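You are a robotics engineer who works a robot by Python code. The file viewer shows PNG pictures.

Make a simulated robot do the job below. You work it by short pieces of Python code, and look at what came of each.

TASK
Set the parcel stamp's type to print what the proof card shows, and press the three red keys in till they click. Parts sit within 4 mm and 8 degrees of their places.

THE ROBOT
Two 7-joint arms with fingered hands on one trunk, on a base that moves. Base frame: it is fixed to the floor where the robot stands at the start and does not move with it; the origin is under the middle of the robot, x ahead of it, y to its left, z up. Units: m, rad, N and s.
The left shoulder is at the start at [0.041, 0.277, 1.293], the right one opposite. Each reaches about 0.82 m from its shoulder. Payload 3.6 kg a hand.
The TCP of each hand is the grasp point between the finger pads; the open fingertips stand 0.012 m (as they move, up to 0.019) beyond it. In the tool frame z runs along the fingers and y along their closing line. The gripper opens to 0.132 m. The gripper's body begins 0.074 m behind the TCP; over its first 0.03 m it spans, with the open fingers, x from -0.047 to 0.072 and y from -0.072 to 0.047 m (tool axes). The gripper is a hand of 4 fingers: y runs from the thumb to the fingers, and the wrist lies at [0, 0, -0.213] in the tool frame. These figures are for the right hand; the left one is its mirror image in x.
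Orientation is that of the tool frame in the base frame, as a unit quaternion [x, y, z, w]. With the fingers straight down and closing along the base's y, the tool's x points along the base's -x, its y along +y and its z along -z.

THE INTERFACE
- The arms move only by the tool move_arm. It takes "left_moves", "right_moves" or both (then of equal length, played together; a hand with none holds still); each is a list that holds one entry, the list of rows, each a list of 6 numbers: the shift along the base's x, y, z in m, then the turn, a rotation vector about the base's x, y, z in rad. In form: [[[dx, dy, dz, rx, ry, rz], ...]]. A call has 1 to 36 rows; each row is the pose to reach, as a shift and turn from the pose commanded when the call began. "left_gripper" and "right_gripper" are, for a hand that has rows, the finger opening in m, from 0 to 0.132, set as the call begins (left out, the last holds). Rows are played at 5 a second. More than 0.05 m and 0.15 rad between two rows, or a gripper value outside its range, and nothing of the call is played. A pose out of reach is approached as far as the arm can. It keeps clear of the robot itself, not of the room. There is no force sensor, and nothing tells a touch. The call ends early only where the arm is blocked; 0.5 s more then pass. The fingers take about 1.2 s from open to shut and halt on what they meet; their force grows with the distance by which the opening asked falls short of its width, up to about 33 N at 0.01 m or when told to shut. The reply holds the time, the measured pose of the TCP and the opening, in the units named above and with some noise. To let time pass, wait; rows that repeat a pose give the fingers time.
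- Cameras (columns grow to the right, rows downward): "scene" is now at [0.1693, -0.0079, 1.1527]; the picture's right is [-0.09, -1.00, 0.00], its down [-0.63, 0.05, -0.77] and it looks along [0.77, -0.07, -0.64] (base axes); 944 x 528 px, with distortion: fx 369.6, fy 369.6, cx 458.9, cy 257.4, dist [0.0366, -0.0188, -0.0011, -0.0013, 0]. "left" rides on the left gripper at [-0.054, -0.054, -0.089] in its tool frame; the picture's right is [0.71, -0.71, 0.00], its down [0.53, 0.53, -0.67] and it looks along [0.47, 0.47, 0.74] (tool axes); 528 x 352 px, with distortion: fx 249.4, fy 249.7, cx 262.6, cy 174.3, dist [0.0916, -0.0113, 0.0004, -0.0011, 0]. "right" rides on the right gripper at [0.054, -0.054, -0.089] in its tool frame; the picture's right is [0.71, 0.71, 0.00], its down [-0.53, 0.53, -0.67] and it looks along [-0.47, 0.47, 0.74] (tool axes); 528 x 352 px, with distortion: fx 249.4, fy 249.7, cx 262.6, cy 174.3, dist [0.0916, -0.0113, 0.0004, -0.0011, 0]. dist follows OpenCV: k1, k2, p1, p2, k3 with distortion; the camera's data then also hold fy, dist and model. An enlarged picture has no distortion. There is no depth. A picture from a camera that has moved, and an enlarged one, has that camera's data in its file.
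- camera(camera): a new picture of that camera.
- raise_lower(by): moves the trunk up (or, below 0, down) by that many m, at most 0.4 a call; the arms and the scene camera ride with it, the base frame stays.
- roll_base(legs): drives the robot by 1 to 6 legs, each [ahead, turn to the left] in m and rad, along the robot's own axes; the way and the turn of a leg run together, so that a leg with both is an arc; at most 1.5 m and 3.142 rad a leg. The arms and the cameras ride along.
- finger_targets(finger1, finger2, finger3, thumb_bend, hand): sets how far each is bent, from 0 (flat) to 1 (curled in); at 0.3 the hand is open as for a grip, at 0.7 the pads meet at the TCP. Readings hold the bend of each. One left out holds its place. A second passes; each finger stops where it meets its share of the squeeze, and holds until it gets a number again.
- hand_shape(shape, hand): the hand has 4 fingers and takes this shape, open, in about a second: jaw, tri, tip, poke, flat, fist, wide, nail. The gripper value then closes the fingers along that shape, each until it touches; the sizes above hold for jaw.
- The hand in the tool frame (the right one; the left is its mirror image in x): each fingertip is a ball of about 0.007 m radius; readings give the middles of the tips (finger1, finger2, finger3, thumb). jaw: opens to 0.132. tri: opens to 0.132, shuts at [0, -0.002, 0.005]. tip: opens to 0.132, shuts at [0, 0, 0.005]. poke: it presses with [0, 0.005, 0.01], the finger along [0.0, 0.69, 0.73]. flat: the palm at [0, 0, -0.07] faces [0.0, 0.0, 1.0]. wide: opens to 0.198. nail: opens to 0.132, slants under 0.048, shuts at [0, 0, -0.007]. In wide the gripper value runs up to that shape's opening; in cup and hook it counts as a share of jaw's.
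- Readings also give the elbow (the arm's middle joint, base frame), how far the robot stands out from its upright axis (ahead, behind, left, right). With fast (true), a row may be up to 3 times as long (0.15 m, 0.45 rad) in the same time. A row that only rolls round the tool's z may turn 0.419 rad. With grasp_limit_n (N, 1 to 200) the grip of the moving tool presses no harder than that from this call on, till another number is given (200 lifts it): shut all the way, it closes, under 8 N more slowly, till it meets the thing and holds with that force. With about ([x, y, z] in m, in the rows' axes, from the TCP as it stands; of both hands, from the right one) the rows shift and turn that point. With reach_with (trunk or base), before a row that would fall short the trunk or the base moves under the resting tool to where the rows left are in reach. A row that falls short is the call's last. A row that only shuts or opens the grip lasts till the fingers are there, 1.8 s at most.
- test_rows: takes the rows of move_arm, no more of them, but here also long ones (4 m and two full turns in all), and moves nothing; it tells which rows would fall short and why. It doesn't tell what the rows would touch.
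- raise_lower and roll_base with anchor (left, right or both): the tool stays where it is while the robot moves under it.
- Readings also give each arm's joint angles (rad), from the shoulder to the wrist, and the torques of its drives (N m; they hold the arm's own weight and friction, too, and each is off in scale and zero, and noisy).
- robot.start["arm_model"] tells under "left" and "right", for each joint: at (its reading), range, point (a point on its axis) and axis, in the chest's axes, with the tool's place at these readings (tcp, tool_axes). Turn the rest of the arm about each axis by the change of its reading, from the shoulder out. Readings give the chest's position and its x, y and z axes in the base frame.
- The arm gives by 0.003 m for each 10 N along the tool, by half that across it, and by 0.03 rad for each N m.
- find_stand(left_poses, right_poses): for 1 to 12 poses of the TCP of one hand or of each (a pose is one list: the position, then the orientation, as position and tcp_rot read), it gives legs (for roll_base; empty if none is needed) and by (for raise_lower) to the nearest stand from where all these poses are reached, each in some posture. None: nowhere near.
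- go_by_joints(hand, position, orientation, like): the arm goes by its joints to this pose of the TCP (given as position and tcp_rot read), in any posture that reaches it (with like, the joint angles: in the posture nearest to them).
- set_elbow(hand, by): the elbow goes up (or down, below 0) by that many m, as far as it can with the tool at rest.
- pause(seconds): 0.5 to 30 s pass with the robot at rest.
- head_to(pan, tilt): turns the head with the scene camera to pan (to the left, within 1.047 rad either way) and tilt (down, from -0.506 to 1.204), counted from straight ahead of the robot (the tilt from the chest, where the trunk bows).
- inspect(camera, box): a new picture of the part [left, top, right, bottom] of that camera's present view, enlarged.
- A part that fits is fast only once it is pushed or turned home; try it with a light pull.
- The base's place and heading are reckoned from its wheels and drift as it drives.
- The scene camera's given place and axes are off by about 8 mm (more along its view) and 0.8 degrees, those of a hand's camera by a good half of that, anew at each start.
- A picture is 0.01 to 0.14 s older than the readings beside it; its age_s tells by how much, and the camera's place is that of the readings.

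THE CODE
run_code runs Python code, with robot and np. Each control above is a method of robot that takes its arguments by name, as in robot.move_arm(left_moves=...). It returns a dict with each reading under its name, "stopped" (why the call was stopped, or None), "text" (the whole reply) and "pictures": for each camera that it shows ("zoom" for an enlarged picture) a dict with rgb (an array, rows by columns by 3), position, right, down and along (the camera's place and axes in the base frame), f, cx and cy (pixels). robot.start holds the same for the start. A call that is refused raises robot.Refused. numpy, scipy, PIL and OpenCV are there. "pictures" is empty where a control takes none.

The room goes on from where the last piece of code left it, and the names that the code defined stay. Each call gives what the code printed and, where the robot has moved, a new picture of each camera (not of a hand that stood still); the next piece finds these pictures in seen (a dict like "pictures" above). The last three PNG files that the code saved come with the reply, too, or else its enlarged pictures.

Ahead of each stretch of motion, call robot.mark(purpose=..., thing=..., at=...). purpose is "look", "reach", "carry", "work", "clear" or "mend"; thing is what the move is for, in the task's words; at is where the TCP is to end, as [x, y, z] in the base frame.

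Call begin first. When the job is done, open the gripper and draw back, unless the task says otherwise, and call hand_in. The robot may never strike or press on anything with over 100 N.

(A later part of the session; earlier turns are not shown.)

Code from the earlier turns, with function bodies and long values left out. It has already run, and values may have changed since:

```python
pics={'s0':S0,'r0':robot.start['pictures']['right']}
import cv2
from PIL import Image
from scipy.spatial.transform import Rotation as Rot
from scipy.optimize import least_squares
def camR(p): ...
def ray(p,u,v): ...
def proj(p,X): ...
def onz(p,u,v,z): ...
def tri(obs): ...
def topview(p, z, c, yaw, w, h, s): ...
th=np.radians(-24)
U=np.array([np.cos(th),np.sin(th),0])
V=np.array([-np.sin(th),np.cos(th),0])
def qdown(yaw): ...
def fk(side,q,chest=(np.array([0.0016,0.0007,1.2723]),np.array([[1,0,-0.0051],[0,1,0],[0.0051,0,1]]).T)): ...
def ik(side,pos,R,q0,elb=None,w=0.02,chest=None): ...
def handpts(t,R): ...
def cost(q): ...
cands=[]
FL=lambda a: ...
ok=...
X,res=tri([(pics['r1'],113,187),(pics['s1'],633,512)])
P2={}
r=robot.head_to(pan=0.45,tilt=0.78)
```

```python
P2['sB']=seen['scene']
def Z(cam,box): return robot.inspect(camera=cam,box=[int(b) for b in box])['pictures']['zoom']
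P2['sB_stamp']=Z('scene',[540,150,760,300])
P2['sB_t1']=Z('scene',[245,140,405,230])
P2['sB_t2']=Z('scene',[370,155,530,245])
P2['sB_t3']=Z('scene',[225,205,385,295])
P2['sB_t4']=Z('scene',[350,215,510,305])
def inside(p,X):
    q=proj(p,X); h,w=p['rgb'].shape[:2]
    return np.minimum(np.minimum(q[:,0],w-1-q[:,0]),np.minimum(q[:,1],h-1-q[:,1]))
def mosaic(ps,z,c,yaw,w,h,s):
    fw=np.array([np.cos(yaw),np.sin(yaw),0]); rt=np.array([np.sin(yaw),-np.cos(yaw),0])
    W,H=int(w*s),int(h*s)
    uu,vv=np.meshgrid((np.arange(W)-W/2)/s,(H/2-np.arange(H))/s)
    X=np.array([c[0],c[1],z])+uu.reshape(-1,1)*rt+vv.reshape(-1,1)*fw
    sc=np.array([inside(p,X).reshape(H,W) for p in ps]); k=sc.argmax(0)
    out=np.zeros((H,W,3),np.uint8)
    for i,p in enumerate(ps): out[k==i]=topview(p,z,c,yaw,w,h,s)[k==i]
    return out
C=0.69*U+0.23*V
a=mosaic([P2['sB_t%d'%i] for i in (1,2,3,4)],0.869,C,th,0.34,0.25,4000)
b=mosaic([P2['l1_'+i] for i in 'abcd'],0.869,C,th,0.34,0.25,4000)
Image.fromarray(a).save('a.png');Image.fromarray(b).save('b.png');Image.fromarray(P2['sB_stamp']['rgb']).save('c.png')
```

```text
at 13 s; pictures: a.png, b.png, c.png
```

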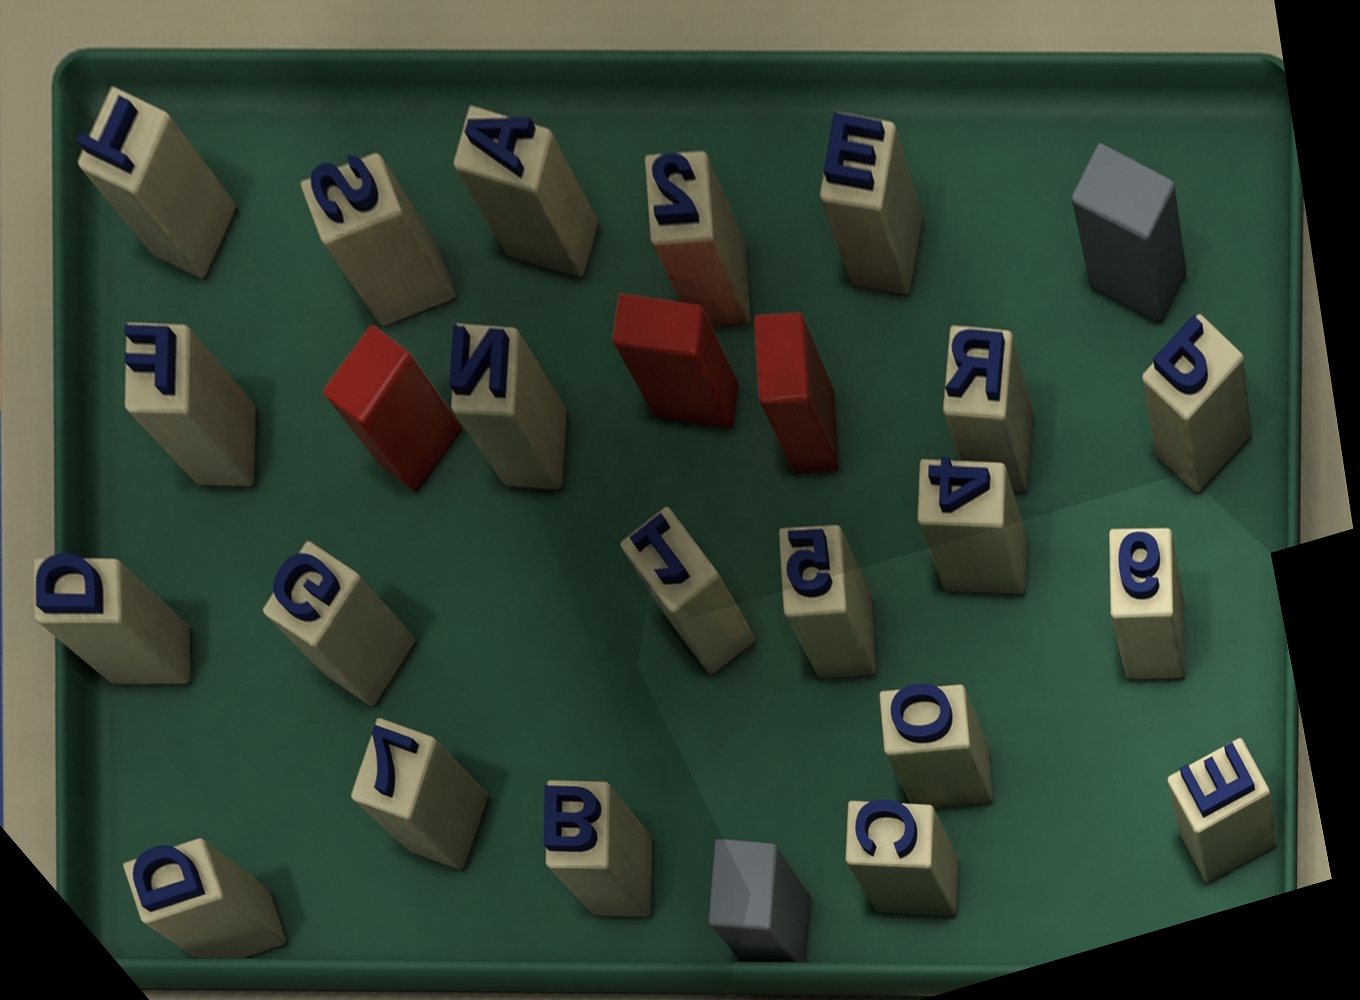

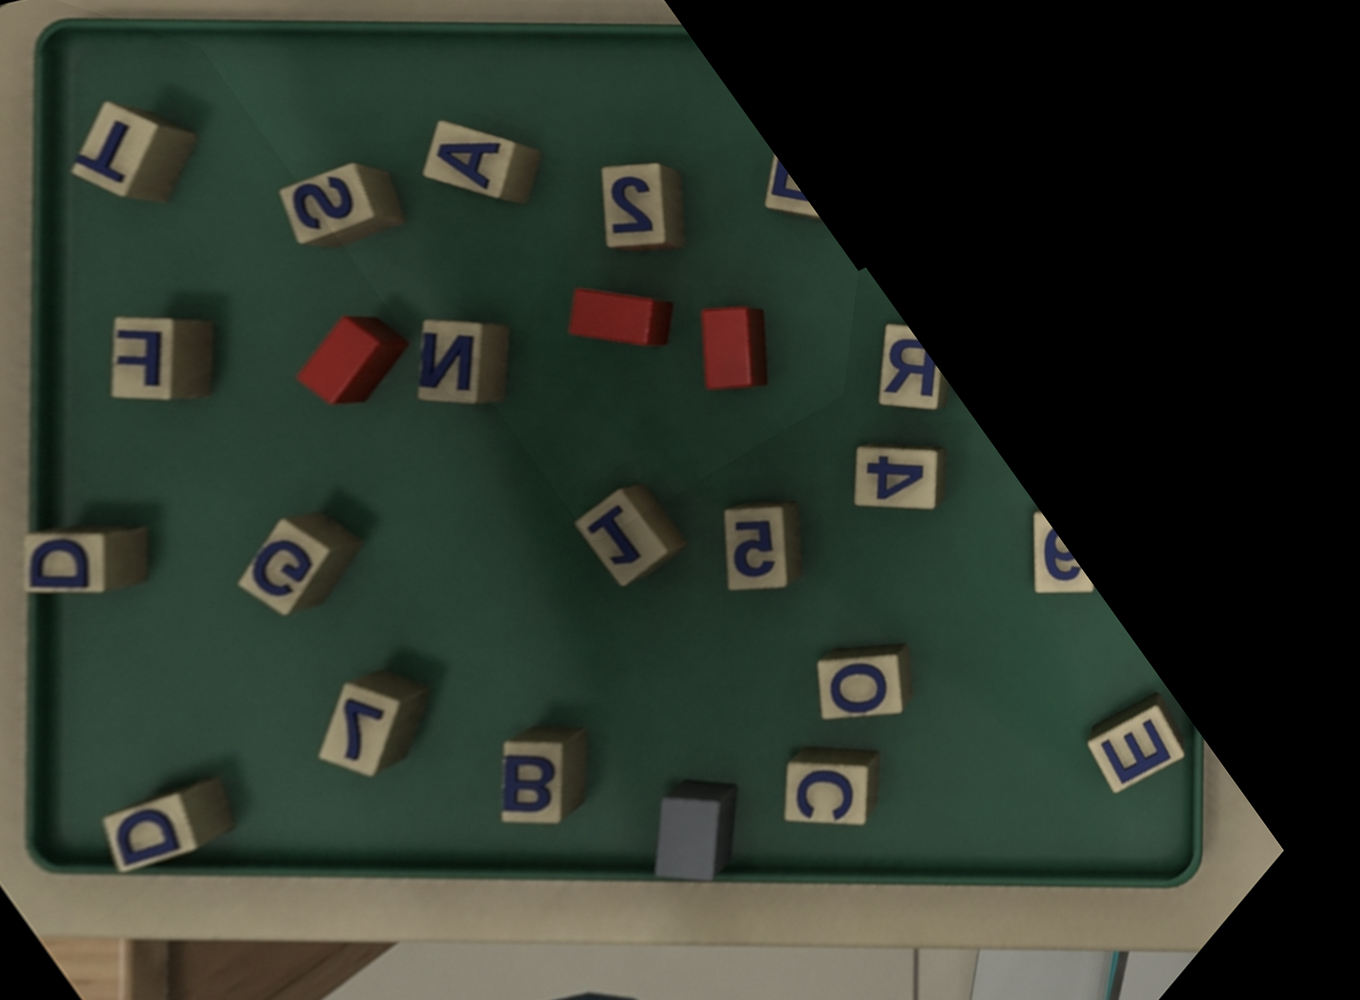

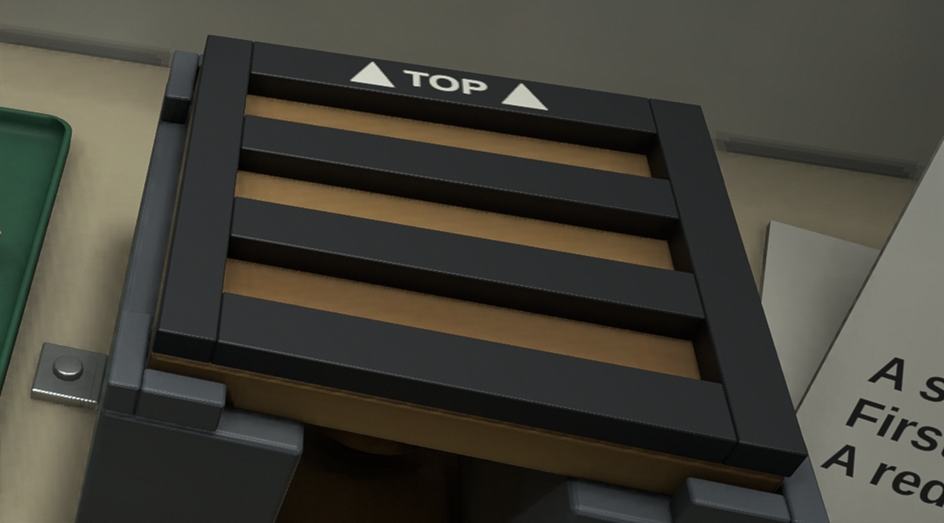

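```python
A_={'T':[(113,88),(167,110),(132,193),(80,167)],'S':[(302,180),(378,153),(401,208),(325,239)],'A':[(469,106),(550,128),(534,190),(455,165)],
'2':[(645,155),(707,152),(714,237),(652,240)],'F':[(126,324),(187,325),(186,410),(127,410)],'N':[(455,324),(517,328),(511,414),(451,410)],
'D1':[(36,560),(119,560),(120,622),(37,621)],'G':[(308,541),(360,577),(315,646),(264,608)],'1':[(621,543),(668,507),(718,576),(669,612)],
'5':[(780,528),(840,526),(845,610),(786,614)],'4':[(920,460),(1005,463),(1003,525),(919,521)],'O':[(880,690),(963,685),(968,745),(885,750)],
'C':[(848,801),(932,805),(930,865),(846,861)],'7':[(377,718),(434,738),(408,818),(352,795)],'B':[(548,781),(608,783),(606,867),(546,865)],
'D2':[(124,863),(202,839),(222,897),(143,922)],'E2':[(1168,780),(1241,738),(1270,790),(1197,833)],'E1':[(835,112),(894,122),(881,208),(821,197)],
'P':[(1200,314),(1244,356),(1188,420),(1143,377)],'9':[(1110,529),(1170,529),(1172,613),(1112,614)],'R':[(950,326),(1011,331),(1005,418),(944,412)],
'g1':[(1101,143),(1174,182),(1147,238),(1073,198)],'g2':[(715,840),(776,843),(770,928),(709,924)],
'K1':[(324,390),(373,325),(410,352),(361,419)],'K2':[(619,293),(702,305),(697,352),(613,340)],'K3':[(755,316),(801,313),(808,399),(761,402)]}
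B_={'T':(115,149),'S':(327,204),'A':(470,159),'2':(632,206),'F':(141,357),'D1':(65,564),'G':(285,565),'1':(622,536),'5':(755,547),'4':(896,477),'O':(860,686),'C':(826,792),'7':(360,728),'B':(531,781),'D2':(150,831),'E2':(1137,747)}
PHI={'T':155,'S':110,'A':73,'2':3,'F':0,'N':0,'D1':-90,'G':-35,'1':-146,'5':3,'4':-90,'O':94,'C':90,'7':-20,'B':180,'D2':-71,'E2':-59,'E1':171,'P':139,'9':0,'R':0,'g1':62,'g2':-3,'K1':-37,'K2':82,'K3':4}
def mos2X(px,py,z=0.869): return C+np.array([0,0,z])+U*(500-py)/4000-V*(px-680)/4000
def corr(p,c):
    R=camR(p); q=dict(p); Rn=Rot.from_rotvec(c[:3]).as_matrix()@R
    q['position']=np.array(p['position'])+R.T@c[3:6]; q['right'],q['down'],q['along']=Rn; return q
pS=P2['sB_t1']; pL=P2['l1_a']
oS={k:proj(pS,[mos2X(*c) for c in A_[k]]) for k in A_}
oSc={k:proj(pS,mos2X(*np.mean(A_[k],0)))[0] for k in A_}
oL={k:proj(pL,mos2X(*B_[k]))[0] for k in B_}
def f(x):
    a=corr(pS,x[:6]); b=corr(pL,x[6:12]); e=[]
    for k in B_: e+=list((onz(a,*oSc[k],x[12])-onz(b,*oL[k],x[12]))[:2]/0.0004)
    return np.r_[e,x[:3]/0.01,x[3:6]/[.006,.006,.012],x[6:9]/0.006,x[9:12]/[.003,.003,.006]]
s=least_squares(f,np.r_[np.zeros(12),0.869]); print(s.x,np.sqrt(np.mean(s.fun[:32]**2))*0.4)
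CAL={'scene':s.x[:6].copy(),'left':s.x[6:12].copy()}; ztop=s.x[12]
PC={}
for k in A_:
    X=np.array([onz(corr(pS,CAL['scene']),*q,ztop) for q in oS[k]]); c=X.mean(0)
    e1=(X[1]-X[0]+X[2]-X[3])/2; e2=(X[3]-X[0]+X[2]-X[1])/2
    if np.linalg.norm(e1)<np.linalg.norm(e2): e1,e2=e2,e1
    a=np.arctan2(e1[1],e1[0]); want=th+np.radians(PHI[k]); a=want+((a-want+np.pi/2)%np.pi-np.pi/2)
    PC[k]=np.array([c[0],c[1],a]); print(k,round(c@U,4),round(c@V,4),round(np.degrees(a-th),1),round(np.linalg.norm(e1)*1e3,1),round(np.linalg.norm(e2)*1e3,1))
```

```text
[ 0.0135  0.0104 -0.005  -0.0097 -0.0007  0.022   0.0018 -0.0003  0.0027  0.0018 -0.0009 -0.0077  0.8534] 0.26428947797759833
T 0.7819 0.3823 155.8 21.3 14.3
S 0.7683 0.3258 110.0 20.1 14.9
A 0.7795 0.2883 73.7 20.6 15.0
2 0.7676 0.2445 4.5 20.5 15.3
F 0.7268 0.3748 -0.8 20.7 15.0
N 0.726 0.2934 -3.9 20.9 15.2
D1 0.6725 0.3952 -90.5 20.8 15.0
G 0.6718 0.3368 -34.3 20.0 15.6
1 0.6797 0.2477 -144.4 20.7 14.8
5 0.6771 0.212 3.5 20.7 14.8
4 0.6957 0.1751 -92.5 20.9 14.9
O 0.641 0.1846 93.3 20.6 14.7
C 0.6128 0.1934 87.2 20.9 14.7
7 0.6291 0.317 -18.9 20.3 15.0
B 0.6151 0.2711 178.2 20.6 15.0
D2 0.6015 0.3725 -73.1 20.7 15.2
E2 0.6243 0.1114 -60.2 20.8 14.7
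E1 0.776 0.2005 170.6 20.8 14.9
P 0.7258 0.1178 137.7 20.6 15.0
9 0.6764 0.1308 1.4 20.5 14.8
R 0.7248 0.1711 -4.2 20.9 15.1
g1 0.7684 0.135 62.1 20.4 14.9
g2 0.6004 0.2299 -4.4 20.8 15.2
K1 0.7256 0.3224 -37.8 20.2 11.4
K2 0.7371 0.2501 81.8 20.9 11.4
K3 0.7285 0.2196 4.1 20.8 11.5
at 13 s; pictures: none, as the robot has not moved
```

```python
def Rdown(psi): return Rot.from_euler('z',psi)*Rot.from_quat([0,1,0,0])
def uvz(X): return np.array([X@U,X@V,X[2]])
def W(u,v,z): return u*U+v*V+np.array([0,0,z])
LOG=[]
class St: pass
st=St()
r=robot.camera(camera='left'); print(r.keys())
st.cp=np.array([0.6916,-0.1219,1.1437])+Rot.from_euler('z',-0.58).apply([0.0024,0.0026,-0.0014]); st.cR=Rdown(-0.58); st.psi=-0.58
def rd(r):
    st.r=r; st.p=np.array(r['left_position']); st.R=Rot.from_quat(r['left_tcp_rot'])
def path(wps,vmax=0.04,wmax=0.13,nmin=2,smooth=True):
    # wps: list of (pos,Rot) ; returns rows along a smoothed polyline
    P=[st.cp]+[np.array(w[0],float) for w in wps]; Rs=[st.cR]+[w[1] for w in wps]
    pts=[];rs=[]
    for i in range(len(wps)):
        d=np.linalg.norm(P[i+1]-P[i]); rv=(Rs[i+1]*Rs[i].inv()).as_rotvec()
        if len(wps[i])>2 and wps[i][2] is not None: rv=np.array(wps[i][2],float)
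        n=max(int(np.ceil(max(d/vmax,np.linalg.norm(rv)/wmax))),1 if len(wps)>1 else nmin)
        for k in range(1,n+1):
            pts.append(P[i]+(P[i+1]-P[i])*k/n); rs.append(Rot.from_rotvec(rv*k/n)*Rs[i])
    return pts,rs
def play(pts,rs,grip=None,test=False,**kw):
    rows=[FL(np.r_[p-st.cp,(R*st.cR.inv()).as_rotvec()]) for p,R in zip(pts,rs)]
    if test: return robot.test_rows(left_moves=[rows])
    if grip is not None: kw['left_gripper']=float(grip)
    r=robot.move_arm(left_moves=[rows],**kw)
    st.cp=np.array(pts[-1]); st.cR=rs[-1]; rd(r)
    e=st.p-st.cp; er=(st.R*st.cR.inv()).as_rotvec(); LOG.append((r['t'],st.cp.copy(),st.p.copy(),er))
    print('t',r['t'],'uvz',uvz(st.p),'err mm',np.round(uvz(e)*1e3,1),'rot mrad',np.round(uvz(er)*1e3,0),'gap',r['left_finger_gap'],'STOP '+str(r['stopped']) if r['stopped'] else '')
    return r
def go(pos,R,grip=None,test=False,vmax=0.04,wmax=0.13,**kw): return play(*path([(pos,R)],vmax,wmax),grip=grip,test=test,**kw)
print(go(W(0.70,-0.075,0.96),Rdown(np.radians(-114)),test=True)['text'])
robot.mark(purpose='reach',thing='type piece P',at=FL(W(0.726,0.118,0.86)))
r=go(W(0.72,0.16,1.02),Rdown(np.radians(5)))
print(r['left_joint angles'],r['chest position'],r['pictures'].keys())
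```

```text
dict_keys(['stopped', 'text', 'taken', 'pictures'])
every row is in reach
left fingertips at the last pose, as now bent (base frame): [[0.566, -0.44, 0.968], [0.626, -0.364, 0.956], [0.643, -0.268, 0.968], [0.583, -0.344, 0.956]]
t 14.9 uvz [0.7164 0.1576 1.0238] err mm [-3.6 -2.4  3.8] rot mrad [ 4.  4. -5.] gap 0.0336 
[1.278, 0.857, -1.236, 1.676, -1.656, 1.508, 0.159] [0.2148, -0.0516, 1.2739] dict_keys([])
at 15 s; pictures: scene, left
```

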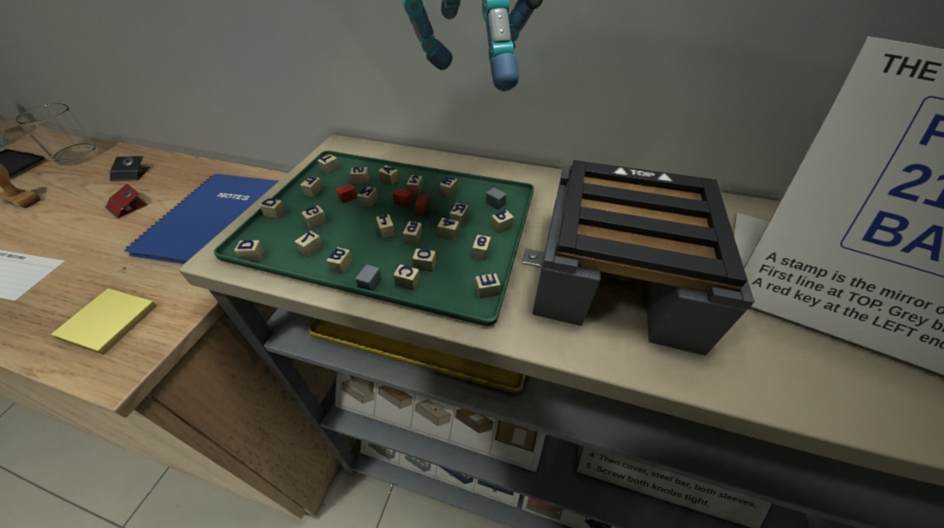

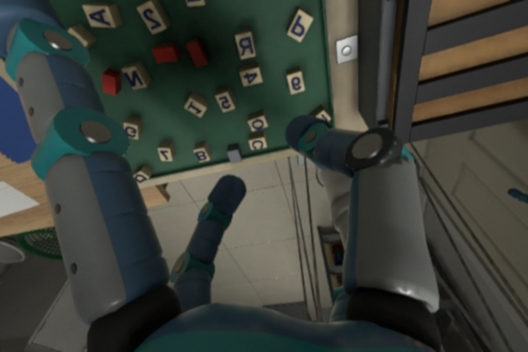

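```python
P2['l2']=seen['left']
P2['l2_a']=Z('left',[75,0,225,100]);P2['l2_b']=Z('left',[195,0,345,100]);P2['l2_c']=Z('left',[195,75,345,175]);P2['l2_d']=Z('left',[110,85,260,185])
P2['l2_s']=Z('left',[330,0,528,150])
P2['sB_f']=Z('scene',[390,0,560,100])
print({k:P2['l2'][k] for k in ['position','right','down','along','age_s']},st.p,st.r['left_tcp_rot'],st.r['left_fingertips'])
print({k:P2['l2_a'][k] for k in ['position','right','down','along','age_s']})
print({k:P2['sB_f'][k] for k in ['position','right','down','along','age_s']},{k:P2['sB'][k] for k in ['position','right','down','along','age_s']})
Image.fromarray(np.hstack([P2['l2_b']['rgb'],P2['l2_s']['rgb']])).save('a.png');Image.fromarray(P2['sB_f']['rgb']).save('b.png')
```

```text
{'position': array([ 0.7781, -0.1955,  1.1134]), 'right': array([-0.6461, -0.7633, -0.001 ]), 'down': array([-0.5657,  0.4781,  0.6718]), 'along': array([-0.5122,  0.4346, -0.7408]), 'age_s': 0.12} [ 0.7186 -0.1474  1.0238] [-0.041, 0.999, 0.003, -0.001] [[-0.0939, 0.0, -0.0077], [-0.0003, 0.0232, 0.0052], [0.0944, -0.0003, -0.007], [0.0, -0.0238, 0.0051]]
{'position': array([ 0.7781, -0.1955,  1.1134]), 'right': array([-0.6461, -0.7633, -0.001 ]), 'down': array([-0.5657,  0.4781,  0.6718]), 'along': array([-0.5122,  0.4346, -0.7408]), 'age_s': 0.12}
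{'position': array([ 0.3651, -0.1036,  1.1445]), 'right': array([-0.1324, -0.9912, -0.0001]), 'down': array([-0.698 ,  0.0933, -0.71  ]), 'along': array([ 0.7038, -0.0939, -0.7042]), 'age_s': 0.112} {'position': array([ 0.3651, -0.1037,  1.1445]), 'right': array([-0.1325, -0.9912, -0.0002]), 'down': array([-0.698 ,  0.0934, -0.71  ]), 'along': array([ 0.7038, -0.094 , -0.7042]), 'age_s': 0.107}
at 15 s; pictures: a.png, b.png
```

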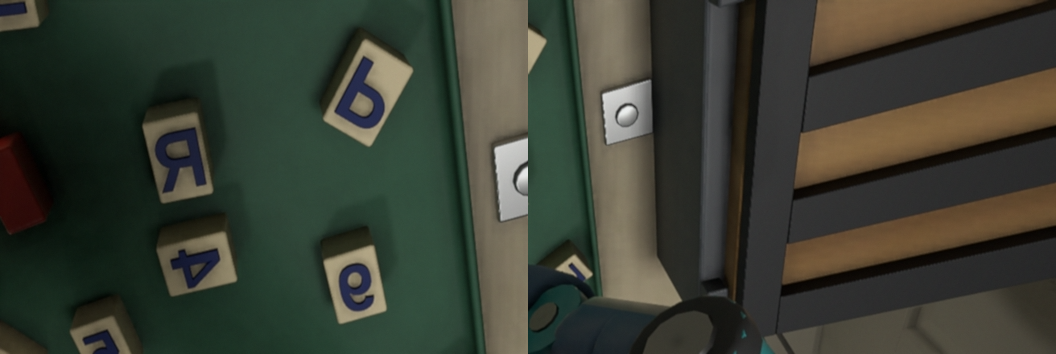

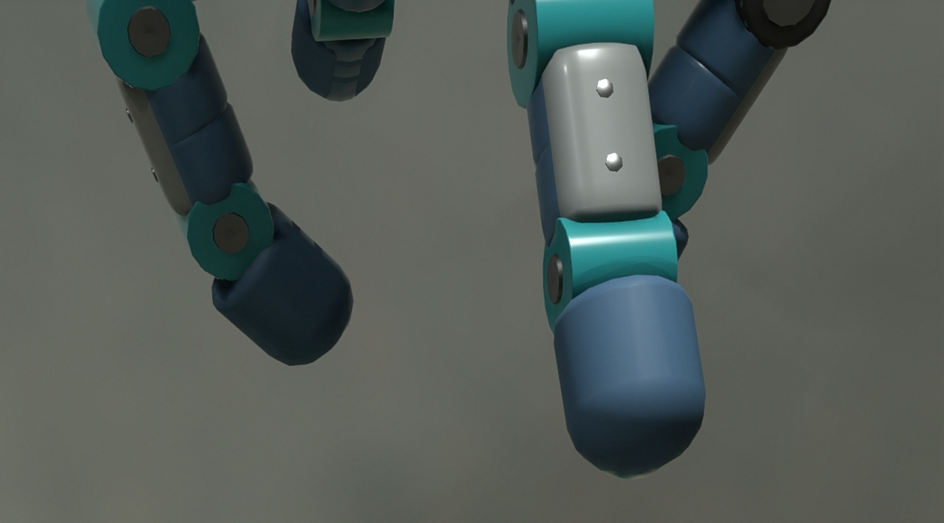

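```python
from scipy.ndimage import map_coordinates, gaussian_filter
import itertools
BEV=0.0007
def boxedges():
    E=[]
    for ax in range(3):
        o=[i for i in range(3) if i!=ax]
        for s1 in (-1,1):
            for s2 in (-1,1):
                n1=np.zeros(3);n1[o[0]]=s1;n2=np.zeros(3);n2[o[1]]=s2;d=np.zeros(3);d[ax]=1
                E.append((n1,n2,d))
    return E
BE=boxedges()
def box_samples(c,Rm,half,campos,n=7,bottom=True):
    # returns s (sign coords), nrm offset, edge dir, bright-side dir (all local)
    out=[]
    for n1,n2,d in BE:
        mid=c+Rm@((n1+n2)*half); v=Rm.T@(campos-mid); v/=np.linalg.norm(v)
        v1,v2=n1@v,n2@v
        if v1<=0 and v2<=0: continue
        if v1>0 and v2>0:
            if n2[2]!=1 : continue
            if min(v1,v2)<0.12: continue
            nn=(n1+n2)/np.sqrt(2); br=-n1+n2
        else:
            if max(v1,v2)<0.1: continue
            if n2[2]==-1 and not bottom: continue
            nn=abs(v2)*n1+abs(v1)*n2; nn/=np.linalg.norm(nn); br=-nn
        for t in np.linspace(-0.75,0.75,n): out.append((n1+n2+t*d,nn,d,br,float(v1>0 and v2>0)))
    return [np.array(a) for a in zip(*out)]
def hit_box(o,X,c,Rm,half):
    ol=Rm.T@(o-c); dl=(X-o)@Rm
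    with np.errstate(divide='ignore',invalid='ignore'):
        t1=(-half-ol)/dl; t2=(half-ol)/dl
    tn=np.minimum(t1,t2).max(1); tf=np.maximum(t1,t2).min(1)
    return (tn<tf)&(tn<1)&(tf>0)
def chan(p,mode='r'):
    key='_ch'+mode
    if key not in p:
        a=p['rgb'].astype(float)
        p[key]=gaussian_filter({'r':a[...,0],'w':a[...,0]-0.7*a[...,2],'g':a.mean(2)}[mode],0.7)
    return p[key]
def search(p,pc,X,D,B,rad_m,mode='r',thr=3.0,maxpx=40):
    q=proj(pc,X); t=proj(pc,X+D*1e-4)-q; t/=np.linalg.norm(t,axis=1)[:,None]+1e-12
    n=np.c_[-t[:,1],t[:,0]]; b=proj(pc,X+B*1e-4)-q; n*=np.sign((n*b).sum(1))[:,None]
    sc=pc['f']/((X-pc['position'])@np.array(pc['along']))   # px per m
    rad=np.clip(np.median(sc)*rad_m,2.0,maxpx); k=np.arange(-rad-1,rad+1.01,0.5)
    im=chan(p,mode); prof=0
    for tt in (-2,-1,0,1,2):
        Q=q[:,None,:]+n[:,None,:]*k[None,:,None]+t[:,None,:]*tt
        prof=prof+map_coordinates(im,[Q[...,1],Q[...,0]],order=1,mode='nearest')/5
    g=(prof[:,2:]-prof[:,:-2]); kk=k[1:-1]
    i=np.argmax(g*np.exp(-0.5*(kk/(rad*0.8))**2),1); i=np.clip(i,1,len(kk)-2); r_=np.arange(len(i))
    for _ in range(3): i=np.clip(i+(g[r_,i+1]>g[r_,i]).astype(int)-(g[r_,i-1]>g[r_,i]).astype(int),1,len(kk)-2)
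    a,b_,c=g[r_,i-1],g[r_,i],g[r_,i+1]; den=a-2*b_+c
    off=kk[i]+0.5*np.clip(0.5*(a-c)/np.where(np.abs(den)<1e-9,-1e-9,den),-1,1)
    h,w=im.shape
    ok=(b_>thr)&(b_>=a)&(b_>=c)&(q[:,0]>4)&(q[:,0]<w-5)&(q[:,1]>4)&(q[:,1]<h-5)
    return q+n*off[:,None],n,ok,sc
def Rz(a): return np.array([[np.cos(a),-np.sin(a),0],[np.sin(a),np.cos(a),0],[0,0,1]])
# stamp corner guesses
cs=corr(P2['sB_stamp'],CAL['scene']); cl=corr(P2['l2_s'],CAL['left'])
for nm,a,b in [('g3 near left',(222,293),(781,296)),('g2 near left',(235,197),(794,187)),('g1 near left',(245,115),(807,73)),('frame NL',(157,330),(752,316))]:
    X,res=tri([(cs,*a),(cl,b[0]-528,b[1])]); print(nm,uvz(X),res)
for nm,a,b in [('P',oSc['P'],(367,91)),('9',oSc['9'],(355,283)),('R',oSc['R'],(179,156))]:
    X,res=tri([(corr(pS,CAL['scene']),*a),(corr(P2['l2_b'],CAL['left']),*b)]); print(nm,uvz(X),res)
```

```text
g3 near left [0.6397 0.041  0.9188] [np.float64(0.0), np.float64(0.0)]
g2 near left [0.6819 0.04   0.9167] [np.float64(0.2), np.float64(0.2)]
g1 near left [0.7183 0.0404 0.9184] [np.float64(0.3), np.float64(0.3)]
frame NL [0.6292 0.0517 0.9138] [np.float64(2.8), np.float64(2.8)]
P [0.7301 0.1183 0.8499] [np.float64(0.1), np.float64(0.1)]
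9 [0.6798 0.1314 0.8501] [np.float64(0.1), np.float64(0.1)]
R [0.7287 0.1719 0.8502] [np.float64(0.4), np.float64(0.4)]
at 15 s; pictures: none, as the robot has not moved
```

```python
# ---- parameters
G={'cal_scene':CAL['scene'].copy(),'cal_left':CAL['left'].copy(),'dim':np.array([0.021,0.015,0.021,0.0115]),'ztop':np.array([0.850]),
   'stamp':np.r_[W(0.6905,-0.012,0)[:2],th,0.918],'sdim':np.array([0.104,0.022,0.038,0.009])}
for k in PC: G['p_'+k]=PC[k].copy()+np.r_[(0.004*U)[:2],0]
PRI={'cal_scene':(np.zeros(6),np.array([.012]*3+[.008,.008,.015])),'cal_left':(np.zeros(6),np.array([.007]*3+[.004,.004,.007]))}
VIEWS=[]  # dict(p,cam,grp,objs)
def addview(p,cam,grp,objs,w=1.0):
    if 'v_'+grp not in G:
        G['v_'+grp]=np.zeros(6); PRI['v_'+grp]=(np.zeros(6),np.array([.001]*3+[.0003]*3) if cam=='left' else np.array([.0003]*3+[.0002]*3))
    v=dict(p=p,cam=cam,grp=grp,objs=list(objs),w=w); VIEWS.append(v); return v
def vcam(v,G): return corr({k:x for k,x in v['p'].items() if k[0]!='_'},G['cal_'+v['cam']]+G['v_'+v['grp']])
def half(k,G): d=G['dim']; return np.array([d[0],d[3] if k.startswith('K') else d[1],d[2]])/2
def boxpose(k,G):
    h=half(k,G); x=G['p_'+k]
    if len(x)==3: return np.array([x[0],x[1],G['ztop'][0]-h[2]]),Rz(x[2]),h
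    return x[:3],Rot.from_rotvec(np.r_[x[4:6],0]).as_matrix()@Rz(x[3]),h
def stamp_pts(S,G):
    # S rows: (groove k, sa, sb, sz)
    x=G['stamp']; Lg,Wg,pit,dep=G['sdim']
    loc=np.c_[S[:,0]*pit+S[:,1]*Wg/2,S[:,2]*Lg/2,-S[:,3]*dep]
    return loc@Rz(x[2]).T+np.array([x[0],x[1],x[3]])
def stamp_samples(G,o):
    x=G['stamp']; Rm=Rz(x[2]); Lg,Wg,pit,dep=G['sdim']; ol=Rm.T@(o-np.array([x[0],x[1],x[3]])); out=[]
    for k in (-1,0,1):
        for ax,s in ((0,-1),(0,1),(1,-1),(1,1)):
            wall=(k*pit+s*Wg/2) if ax==0 else s*Lg/2
            sees=(ol[ax]-wall)*s<0
            for t in (np.linspace(-.93,.93,18) if ax==0 else np.linspace(-.8,.8,9)):
                sa,sb=(s,t) if ax==0 else (t,s)
                P=np.array([k*pit+sa*Wg/2,sb*Lg/2,-dep if sees else 0]); d=ol-P
                Q=P+d*((0 if sees else -dep)-P[2])/d[2]
                m=0.0012
                okk=abs(Q[1-ax]-(k*pit if ax==1 else 0))<(Lg if ax==0 else Wg)/2-m and (Q[ax]-(k*pit if ax==0 else 0))*s>-(Wg if ax==0 else Lg)/2+m
                if okk:
                    D=np.zeros(3);D[1-ax]=1;B=np.zeros(3);B[ax]=-s
                    out.append(((k,sa,sb,float(sees)),Rm@D,Rm@B))
    return [np.array(a) for a in zip(*out)]
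def masked(v,q):
    if v.get('mask') is None: return np.zeros(len(q),bool)
    m=v['mask']; return m[np.clip(q[:,1].astype(int),0,m.shape[0]-1),np.clip(q[:,0].astype(int),0,m.shape[1]-1)]
def collect(views,G,rad):
    OB=[]
    for v in views:
        pc=vcam(v,G); o=pc['position']; boxes={k:boxpose(k,G) for k in v['objs'] if k!='stamp'}
        for k in v['objs']:
            if k=='stamp':
                S,D,B=stamp_samples(G,o); X=stamp_pts(S,G); N=None; mode='w'
            else:
                c,Rm,h=boxes[k]
                if (c-o)@np.array(pc['along'])<0.02 or inside(pc,c)[0]<-30: continue
                S,N,D,B,I=box_samples(c,Rm,h,o,n=v.get('n',7),bottom=v.get('bottom',True)); X=c+(S*(h-BEV)+BEV*N)@Rm.T; D=D@Rm.T;B=B@Rm.T; mode='r'
            q,n,ok,sc=search(v['p'],pc,X,D,B,rad,mode,thr=2.0 if k=='stamp' else 3.0)
            ok&=~masked(v,q)
            for j,(c2,R2,h2) in boxes.items():
                if j!=k and (k=='stamp' or np.linalg.norm(c2-c)<0.06): ok&=~hit_box(o,X,c2+[0,0,0.001],R2,h2+[0.0007,0.0007,0.002])
            if k!='stamp' and k[0] not in 'Kg':
                ok&=~(hit_box(o,X+(o-X)*0.002,c+Rm[:,2]*(h[2]+0.0013),Rm,np.array([0.0078,0.0068,0.0010]))&(S[:,2]==1)&(I==0))
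            if ok.sum()>0: OB.append(dict(v=v,k=k,S=S[ok],N=None if N is None else N[ok],q=q[ok],n=n[ok],sig=np.hypot(0.35,sc[ok]*0.00012)))
    return OB
def ob_res(ob,G,pc):
    if ob['k']=='stamp': X=stamp_pts(ob['S'],G)
    else:
        c,Rm,h=boxpose(ob['k'],G); X=c+(ob['S']*(h-BEV)+BEV*ob['N'])@Rm.T
    return ((proj(pc,X)-ob['q'])*ob['n']).sum(1)/ob['sig']
def deps(ob):
    v=ob['v']; return ['cal_'+v['cam'],'v_'+v['grp']]+(['stamp','sdim'] if ob['k']=='stamp' else ['p_'+ob['k'],'dim','ztop'])
def solve(views,G,free,rads=(0.003,0.0015,0.0008,0.0006),quiet=False):
    idx={};n=0
    for k in free: idx[k]=n; n+=len(G[k])
    for rad in rads:
        OB=collect(views,G,rad)
        for it in range(4):
            H=np.eye(n)*1e2; g=np.zeros(n); allr=[]; cache={}
            for ob in OB:
                v=ob['v']
                if id(v) not in cache:
                    pc=vcam(v,G); pcs=[]
                    for i in range(6):
                        G2=dict(G); G2['v_'+v['grp']]=G['v_'+v['grp']]+np.eye(6)[i]*1e-6; pcs.append(vcam(v,G2))
                    cache[id(v)]=(pc,pcs)
                pc,pcs=cache[id(v)]; r0=ob_res(ob,G,pc); ob['r']=r0; allr.append(r0); cols=[];J=[];Jc=None
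                for k in deps(ob):
                    if k not in idx: continue
                    if k[:2]=='v_' or k[:4]=='cal_':
                        if Jc is None: Jc=[(ob_res(ob,G,p_)-r0)/1e-6 for p_ in pcs]
                        J+=Jc
                    else:
                        for i in range(len(G[k])):
                            G2=dict(G); G2[k]=G[k].copy(); G2[k][i]+=1e-6; J.append((ob_res(ob,G2,pc)-r0)/1e-6)
                    cols+=list(range(idx[k],idx[k]+len(G[k])))
                if not cols: continue
                J=np.array(J).T; cs_=max(1.0,rad/0.0007); w=v['w']*0.3/(1+(r0/cs_)**2)
                H[np.ix_(cols,cols)]+=J.T@(J*w[:,None]); g[cols]+=J.T@(w*r0)
            for k in free:
                if k in PRI:
                    m,s_=PRI[k]; ii=np.arange(idx[k],idx[k]+len(m)); H[ii,ii]+=1/s_**2; g[ii]+=(G[k]-m)/s_**2
            dx=-np.linalg.solve(H,g)
            for k in free: G[k]=G[k]+dx[idx[k]:idx[k]+len(G[k])]
    allr=np.concatenate(allr); sd=np.sqrt(np.diag(np.linalg.inv(H)))
    if not quiet: print('n',len(allr),'median |r|',round(np.median(np.abs(allr)),2),'inl',round(np.mean(np.abs(allr)<2),2))
    return OB,{k:sd[idx[k]:idx[k]+len(G[k])] for k in free}
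def draw(v,G,OB=None,scale=1,gam=0.8):
    im=(255*(v['p']['rgb']/255.)**gam).astype(np.uint8); im=cv2.resize(im,None,fx=scale,fy=scale,interpolation=cv2.INTER_CUBIC); pc=vcam(v,G); o=pc['position']
    def ln(a,b,col):
        q=(proj(pc,np.linspace(a,b,4))+.5)*scale-.5
        if np.abs(q).max()<1e4: cv2.polylines(im,[np.round(q*16).astype(np.int32)],False,col,1,cv2.LINE_AA,4)
    for k in v['objs']:
        if k=='stamp':
            for g_ in (-1,0,1):
                X=stamp_pts(np.array([[g_,a,b,0] for a,b in ((-1,-1),(-1,1),(1,1),(1,-1),(-1,-1))],float),G)
                for i in range(4): ln(X[i],X[i+1],(0,255,255))
        else:
            c,Rm,h=boxpose(k,G)
            if (c-o)@np.array(pc['along'])<0.02: continue
            for n1,n2,d in BE:
                vv=Rm.T@(o-c-Rm@((n1+n2)*h))
                if n1@vv>0 or n2@vv>0: ln(c+Rm@((n1+n2-d)*h),c+Rm@((n1+n2+d)*h),(255,255,0))
    for ob in OB or []:
        if ob['v'] is v:
            for q,r_ in zip(ob['q'],ob['r']): cv2.circle(im,tuple(int(a) for a in np.round(((q+.5)*scale-.5)*16)),24,(0,255,0) if abs(r_)<2 else (255,0,255),-1,cv2.LINE_AA,4)
    return im
def save(ims,name='a.png',cols=2):
    h=max(i.shape[0] for i in ims); w=max(i.shape[1] for i in ims); cols=min(cols,len(ims)); rows=(len(ims)+cols-1)//cols
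    out=np.zeros((h*rows,w*cols,3),np.uint8)
    for k,i in enumerate(ims): out[k//cols*h:k//cols*h+i.shape[0],k%cols*w:k%cols*w+i.shape[1]]=i
    Image.fromarray(out).save(name)
names=list(PC)
for i in (1,2,3,4): addview(P2['sB_t%d'%i],'scene','sB',names)
for i in 'abcd': addview(P2['l1_'+i],'left','l1',names); addview(P2['l2_'+i],'left','l2',names)
# re-init from triangulated points
OB,sd=solve(VIEWS,G,['cal_scene','cal_left','ztop','dim']+['p_'+k for k in names]+['v_l1','v_l2'],rads=(0.003,0.002,0.0012,0.0008,0.0006))
for k in ['cal_scene','cal_left','ztop','dim','v_l1','v_l2']: print(k,G[k]*1e3,sd[k]*1e3)
save([draw(VIEWS[i],G,OB) for i in (6,7,9,11)],'a.png'); save([draw(VIEWS[1],G,OB)],'b.png')
```

```text
n 3018 median |r| 0.48 inl 0.89
cal_scene [12.6236  8.5429 -4.1883 -8.8796 -3.2603 26.7217] [0.4693 3.9655 3.9321 2.2087 3.3967 3.4176]
cal_left [ 1.3571  3.1342  5.1216  3.7509 -1.4363 -7.0778] [1.2572 3.8647 4.1736 1.1554 3.0431 3.556 ]
ztop [853.1465] [4.6057]
dim [21.2141 15.3016 16.1205 12.308 ] [0.0989 0.0748 0.0787 0.079 ]
v_l1 [-0.3105  0.1624 -0.315   0.027   0.007  -0.0103] [0.9274 0.8842 0.7983 0.2983 0.2989 0.2973]
v_l2 [ 0.3382 -0.0984  0.4195 -0.0059 -0.0151 -0.0027] [0.9216 0.8799 0.7962 0.2983 0.2992 0.2969]
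at 15 s; pictures: a.png, b.png
```

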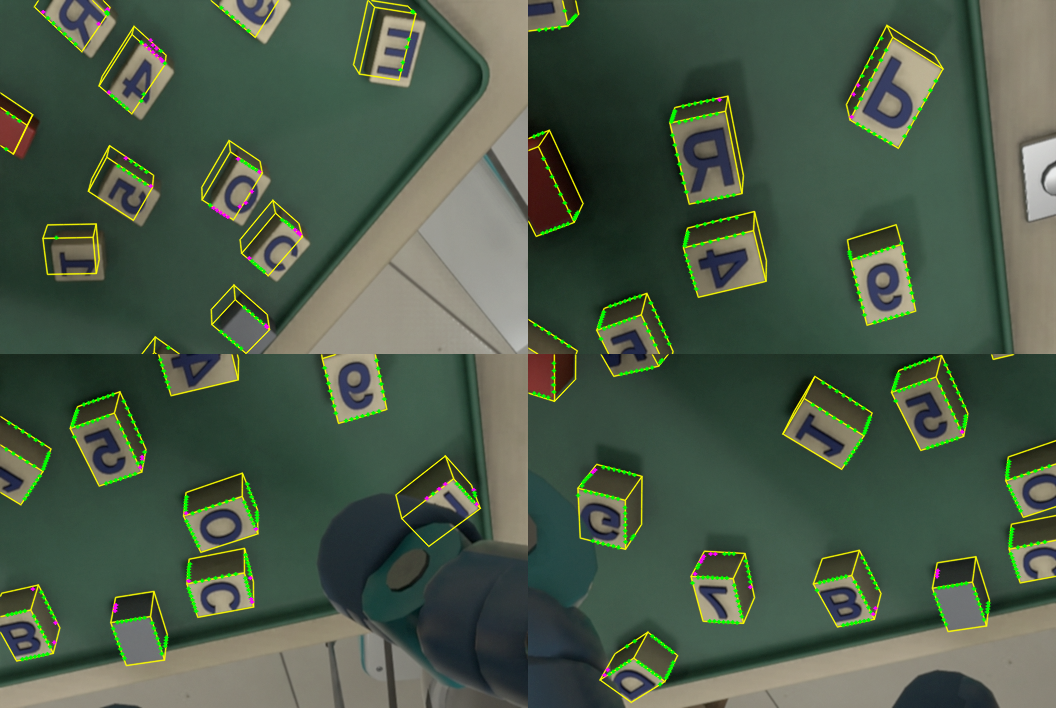

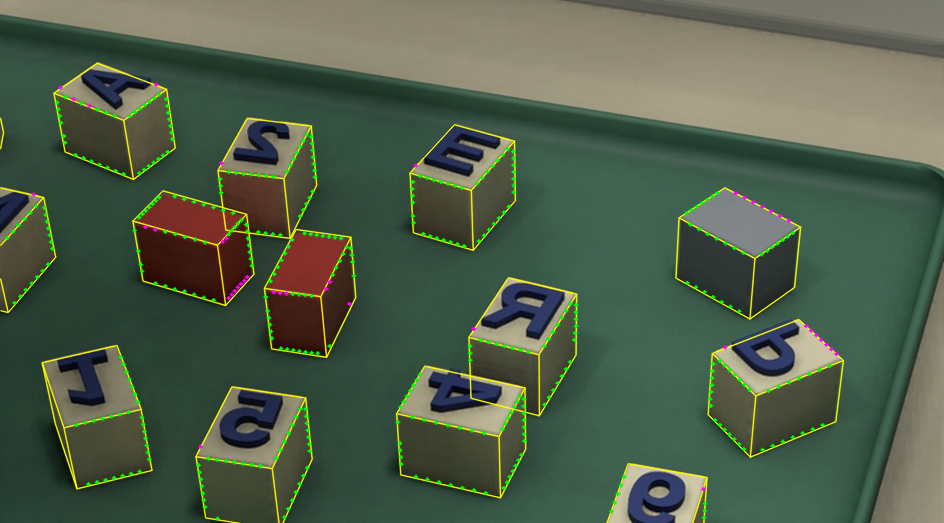

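```python
vS=VIEWS[0]; vL1=VIEWS[4]; vL2=VIEWS[5]
top=lambda k,G: np.r_[G['p_'+k][:2],G['ztop'][0]]
o2={k:proj(vcam(vL2,G),top(k,G))[0] for k in ['P','9','R','4','5','O','C','B','7','G','1','2','A','N']}
oS2={k:proj(vcam(vS,G),top(k,G))[0] for k in names}
def f(x):
    a=corr(vS['p'],x[:6]); b=corr(vL1['p'],x[6:12]+x[13:19]); c=corr(vL2['p'],x[6:12]+x[19:25]); e=[]
    for k in B_: e+=list((onz(a,*oS2[k],x[12])-onz(b,*oL[k],x[12]))[:2]/0.0003)
    for k in o2: e+=list((onz(a,*oS2[k],x[12])-onz(c,*o2[k],x[12]))[:2]/0.0002)
    return np.r_[e,x[:6]/PRI['cal_scene'][1],x[6:12]/PRI['cal_left'][1],x[13:19]/PRI['v_l1'][1],x[19:25]/PRI['v_l1'][1]]
s=least_squares(f,np.r_[G['cal_scene'],G['cal_left'],0.85,np.zeros(12)]); print(s.x*1e3,np.sqrt(np.mean(s.fun[:60]**2)))
G['cal_scene']=s.x[:6].copy();G['cal_left']=s.x[6:12].copy();G['ztop'][0]=s.x[12];G['v_l1']=s.x[13:19].copy();G['v_l2']=s.x[19:25].copy()
for k in names: G['p_'+k][:2]=onz(vcam(vS,G),*oS2[k],G['ztop'][0])[:2]
OB,sd=solve(VIEWS,G,['cal_scene','cal_left','ztop','dim']+['p_'+k for k in names]+['v_l1','v_l2'],rads=(0.0012,0.0008,0.0006))
for k in ['cal_scene','cal_left','ztop','dim','v_l1','v_l2']: print(k,G[k]*1e3,sd[k]*1e3)
save([draw(VIEWS[i],G,OB) for i in (6,8)],'a.png')
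```

```text
[ 12.5846   9.3882  -4.1692 -13.8664   1.8241  21.9582   1.541    2.2141   4.9801  -0.2452   0.1836  -5.2992 848.1989   0.0765  -0.0261  -0.1975  -0.0116
  -0.0198  -0.021   -0.0451   0.0713   0.2991   0.0102   0.0208   0.0112] 0.5737151127007628
n 3990 median |r| 0.46 inl 0.92
cal_scene [ 11.5031   8.1705  -4.016  -14.0315   3.3529  20.1254] [0.402  3.9377 3.9229 2.1626 3.3761 3.3502]
cal_left [ 1.5573  1.9124  5.2027  0.1641  0.1869 -6.0517] [0.9882 3.8108 4.15   0.9575 3.0293 3.4978]
ztop [847.3375] [4.5946]
dim [21.7053 15.7372 16.4807 12.5968] [0.0874 0.0658 0.0698 0.0705]
v_l1 [-0.1568  0.0395  0.198  -0.0114 -0.0107 -0.0235] [0.8366 0.8197 0.7585 0.2983 0.2989 0.2973]
v_l2 [ 0.1885 -0.0004 -0.0918  0.0123  0.0117  0.0124] [0.8363 0.8182 0.7573 0.2983 0.2991 0.2968]
at 15 s; pictures: a.png
```

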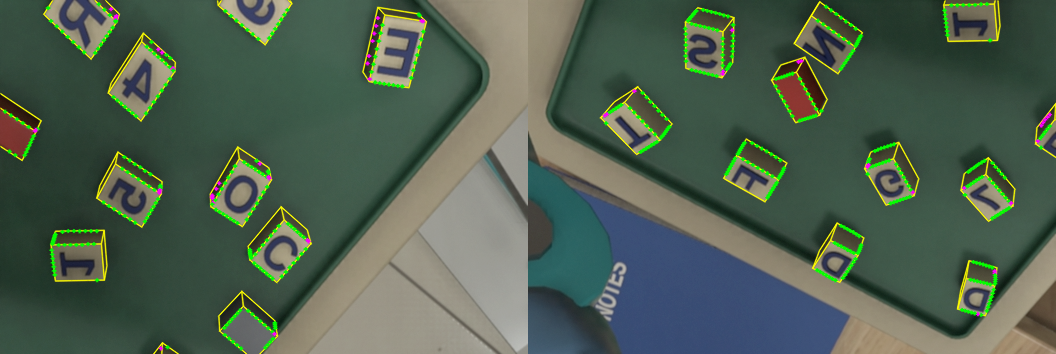

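```python
def ball(im,pc,X,r,col,scale=1):
    d=X-pc['position']; d/=np.linalg.norm(d); a=np.cross(d,[0.3,0.2,1]); a/=np.linalg.norm(a); b=np.cross(d,a)
    t=np.linspace(0,2*np.pi,40); q=(proj(pc,X+r*(np.cos(t)[:,None]*a+np.sin(t)[:,None]*b))+.5)*scale-.5
    if np.abs(q).max()<1e4:
        cv2.polylines(im,[np.round(q*16).astype(np.int32)],True,col,1,cv2.LINE_AA,4); c=(proj(pc,X)[0]+.5)*scale-.5; cv2.circle(im,(int(c[0]),int(c[1])),2,col,-1)
def tips(): return st.p+st.R.apply(np.array(st.r['left_fingertips']))
P2['l2_f']=Z('left',[190,95,370,235])
ims=[]
for p,cam,sc in ((P2['sB_f'],'scene',1),(P2['l2_f'],'left',2)):
    pc=corr(p,G['cal_'+cam]); im=(255*(p['rgb']/255.)**0.6).astype(np.uint8); im=cv2.resize(im,None,fx=sc,fy=sc,interpolation=cv2.INTER_CUBIC)
    for X in tips(): ball(im,pc,X,0.007,(255,255,0),sc); ball(im,p,X,0.007,(255,0,0),sc)
    ims.append(im)
save(ims[:1],'a.png');save(ims[1:],'b.png')
```

```text
at 15 s; pictures: a.png, b.png
```

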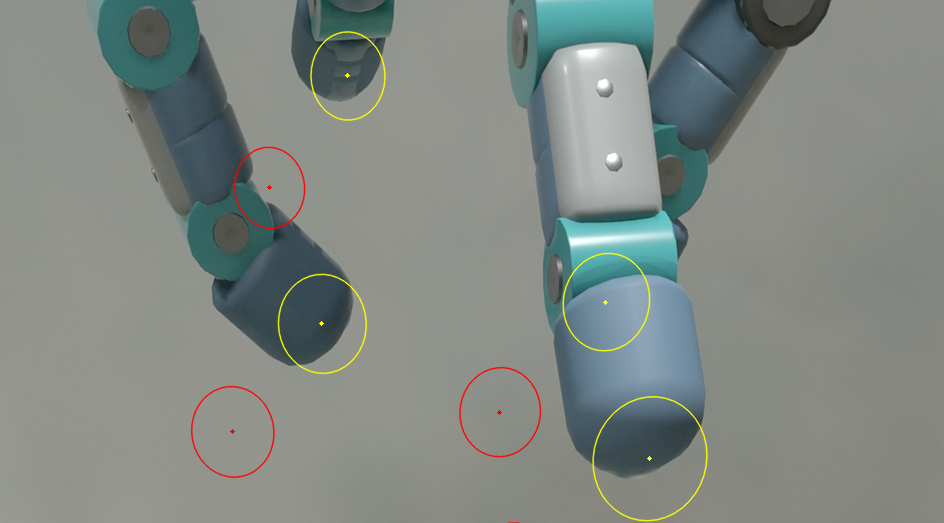

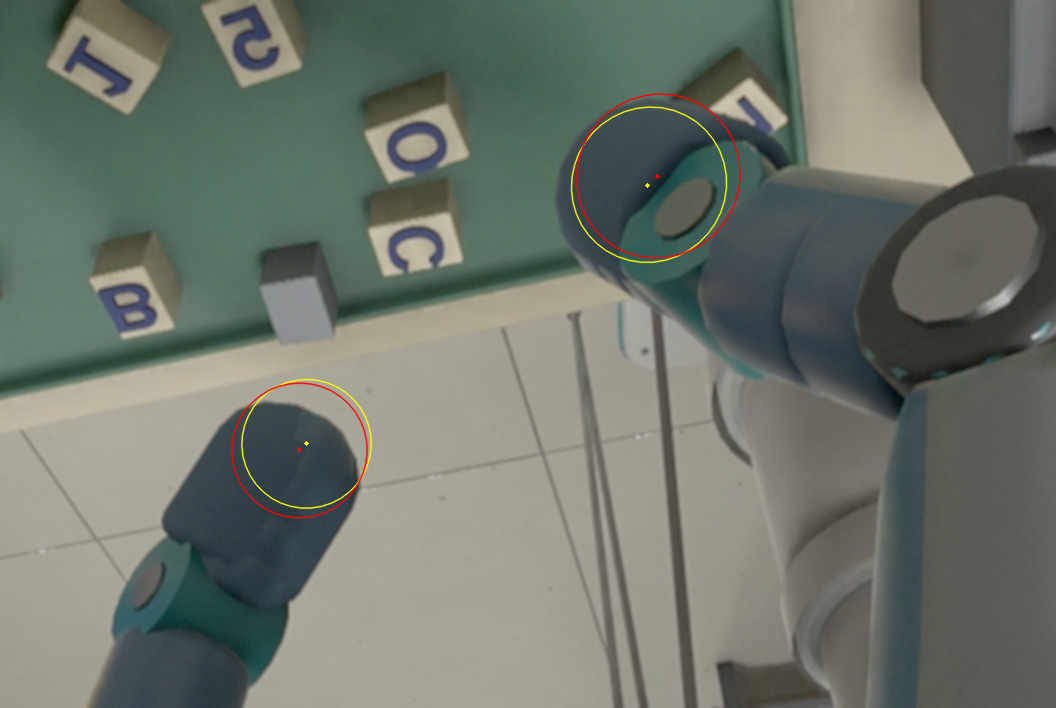

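```python
pc=corr(P2['sB_f'],G['cal_scene'])
def intool(pc,u,v,ax,val):
    o,d=ray(pc,u,v); o=st.R.inv().apply(o-st.p); d=st.R.inv().apply(d); return o+d*(val-o[ax])/d[ax]
for nm,uv,x in [('PIP',(149,32),.009),('DIP',(231,232),.008),('PIP outer',(98,25),.004),('DIP outer',(188,235),.004),('back corner',(213,293),0),('lowest',(295,365),0),('inner',(353,300),0),('thumb DIP',(668,174),.008),('thumb PIP',(783,0),.009)]:
    print(nm,intool(pc,*uv,0,x)*1e3)
# stamp
cs=corr(P2['sB_stamp'],G['cal_scene']); cl=corr(P2['l2_s'],G['cal_left'])
Xs=[tri([(cs,*a),(cl,b[0]-528,b[1])])[0] for a,b in [((222,293),(781,296)),((235,197),(794,187)),((245,115),(807,73))]]
print([uvz(x) for x in Xs]); zs=np.mean([x[2] for x in Xs])
gc=np.array([onz(cs,*uv,zs) for uv in [(222,293),(722,383),(656,134),(250,72)]]); print([uvz(x) for x in gc])
e=(gc[0]-gc[1]+gc[3]-gc[2])/2
G['stamp']=np.r_[gc.mean(0)[:2],np.arctan2(e[1],e[0])-np.pi/2,zs]; G['sdim']=np.array([np.linalg.norm(e),0.0225,0.039,0.008]); print(G['stamp'],G['sdim'])
vs1=addview(P2['sB_stamp'],'scene','sB',['stamp']); vs2=addview(P2['l2_s'],'left','l2',['stamp'])
OB,sd=solve([vs1,vs2],G,['stamp','sdim'],rads=(0.003,0.0015,0.0008,0.0006))
print(uvz(np.r_[G['stamp'][:2],G['stamp'][3]]),np.degrees(G['stamp'][2]-th),G['sdim']*1e3,sd)
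save([draw(vs1,G,OB),draw(vs2,G,OB,scale=1.5)],'a.png')
```

```text
PIP [  9.      48.3604 -37.2495]
DIP [  8.      38.2005 -11.2172]
PIP outer [  4.      54.9009 -37.3952]
DIP outer [  4.      44.1986 -10.0888]
back corner [ 0.     40.4039 -0.5794]
lowest [ 0.     27.8199 10.9482]
inner [ 0.     18.1483  1.9399]
thumb DIP [  8.     -29.7466 -15.0354]
thumb PIP [  9.     -44.7454 -36.9637]
[array([0.6373, 0.043 , 0.9161]), array([0.6799, 0.042 , 0.914 ]), array([0.7166, 0.0424, 0.9158])]
[array([0.6381, 0.0431, 0.9153]), array([ 0.6381, -0.0678,  0.9153]), array([ 0.7392, -0.0683,  0.9153]), array([0.7409, 0.0421, 0.9153])]
[ 0.6243 -0.2919 -0.4266  0.9153] [0.1107 0.0225 0.039  0.008 ]
n 211 median |r| 0.26 inl 1.0
[ 0.6874 -0.0123  0.9167] -0.46722203663640943 [110.5943  22.6594  39.366    7.4739] {'stamp': array([0.    , 0.0001, 0.0009, 0.0001]), 'sdim': array([0.0001, 0.0002, 0.    , 0.0002])}
at 15 s; pictures: a.png
```

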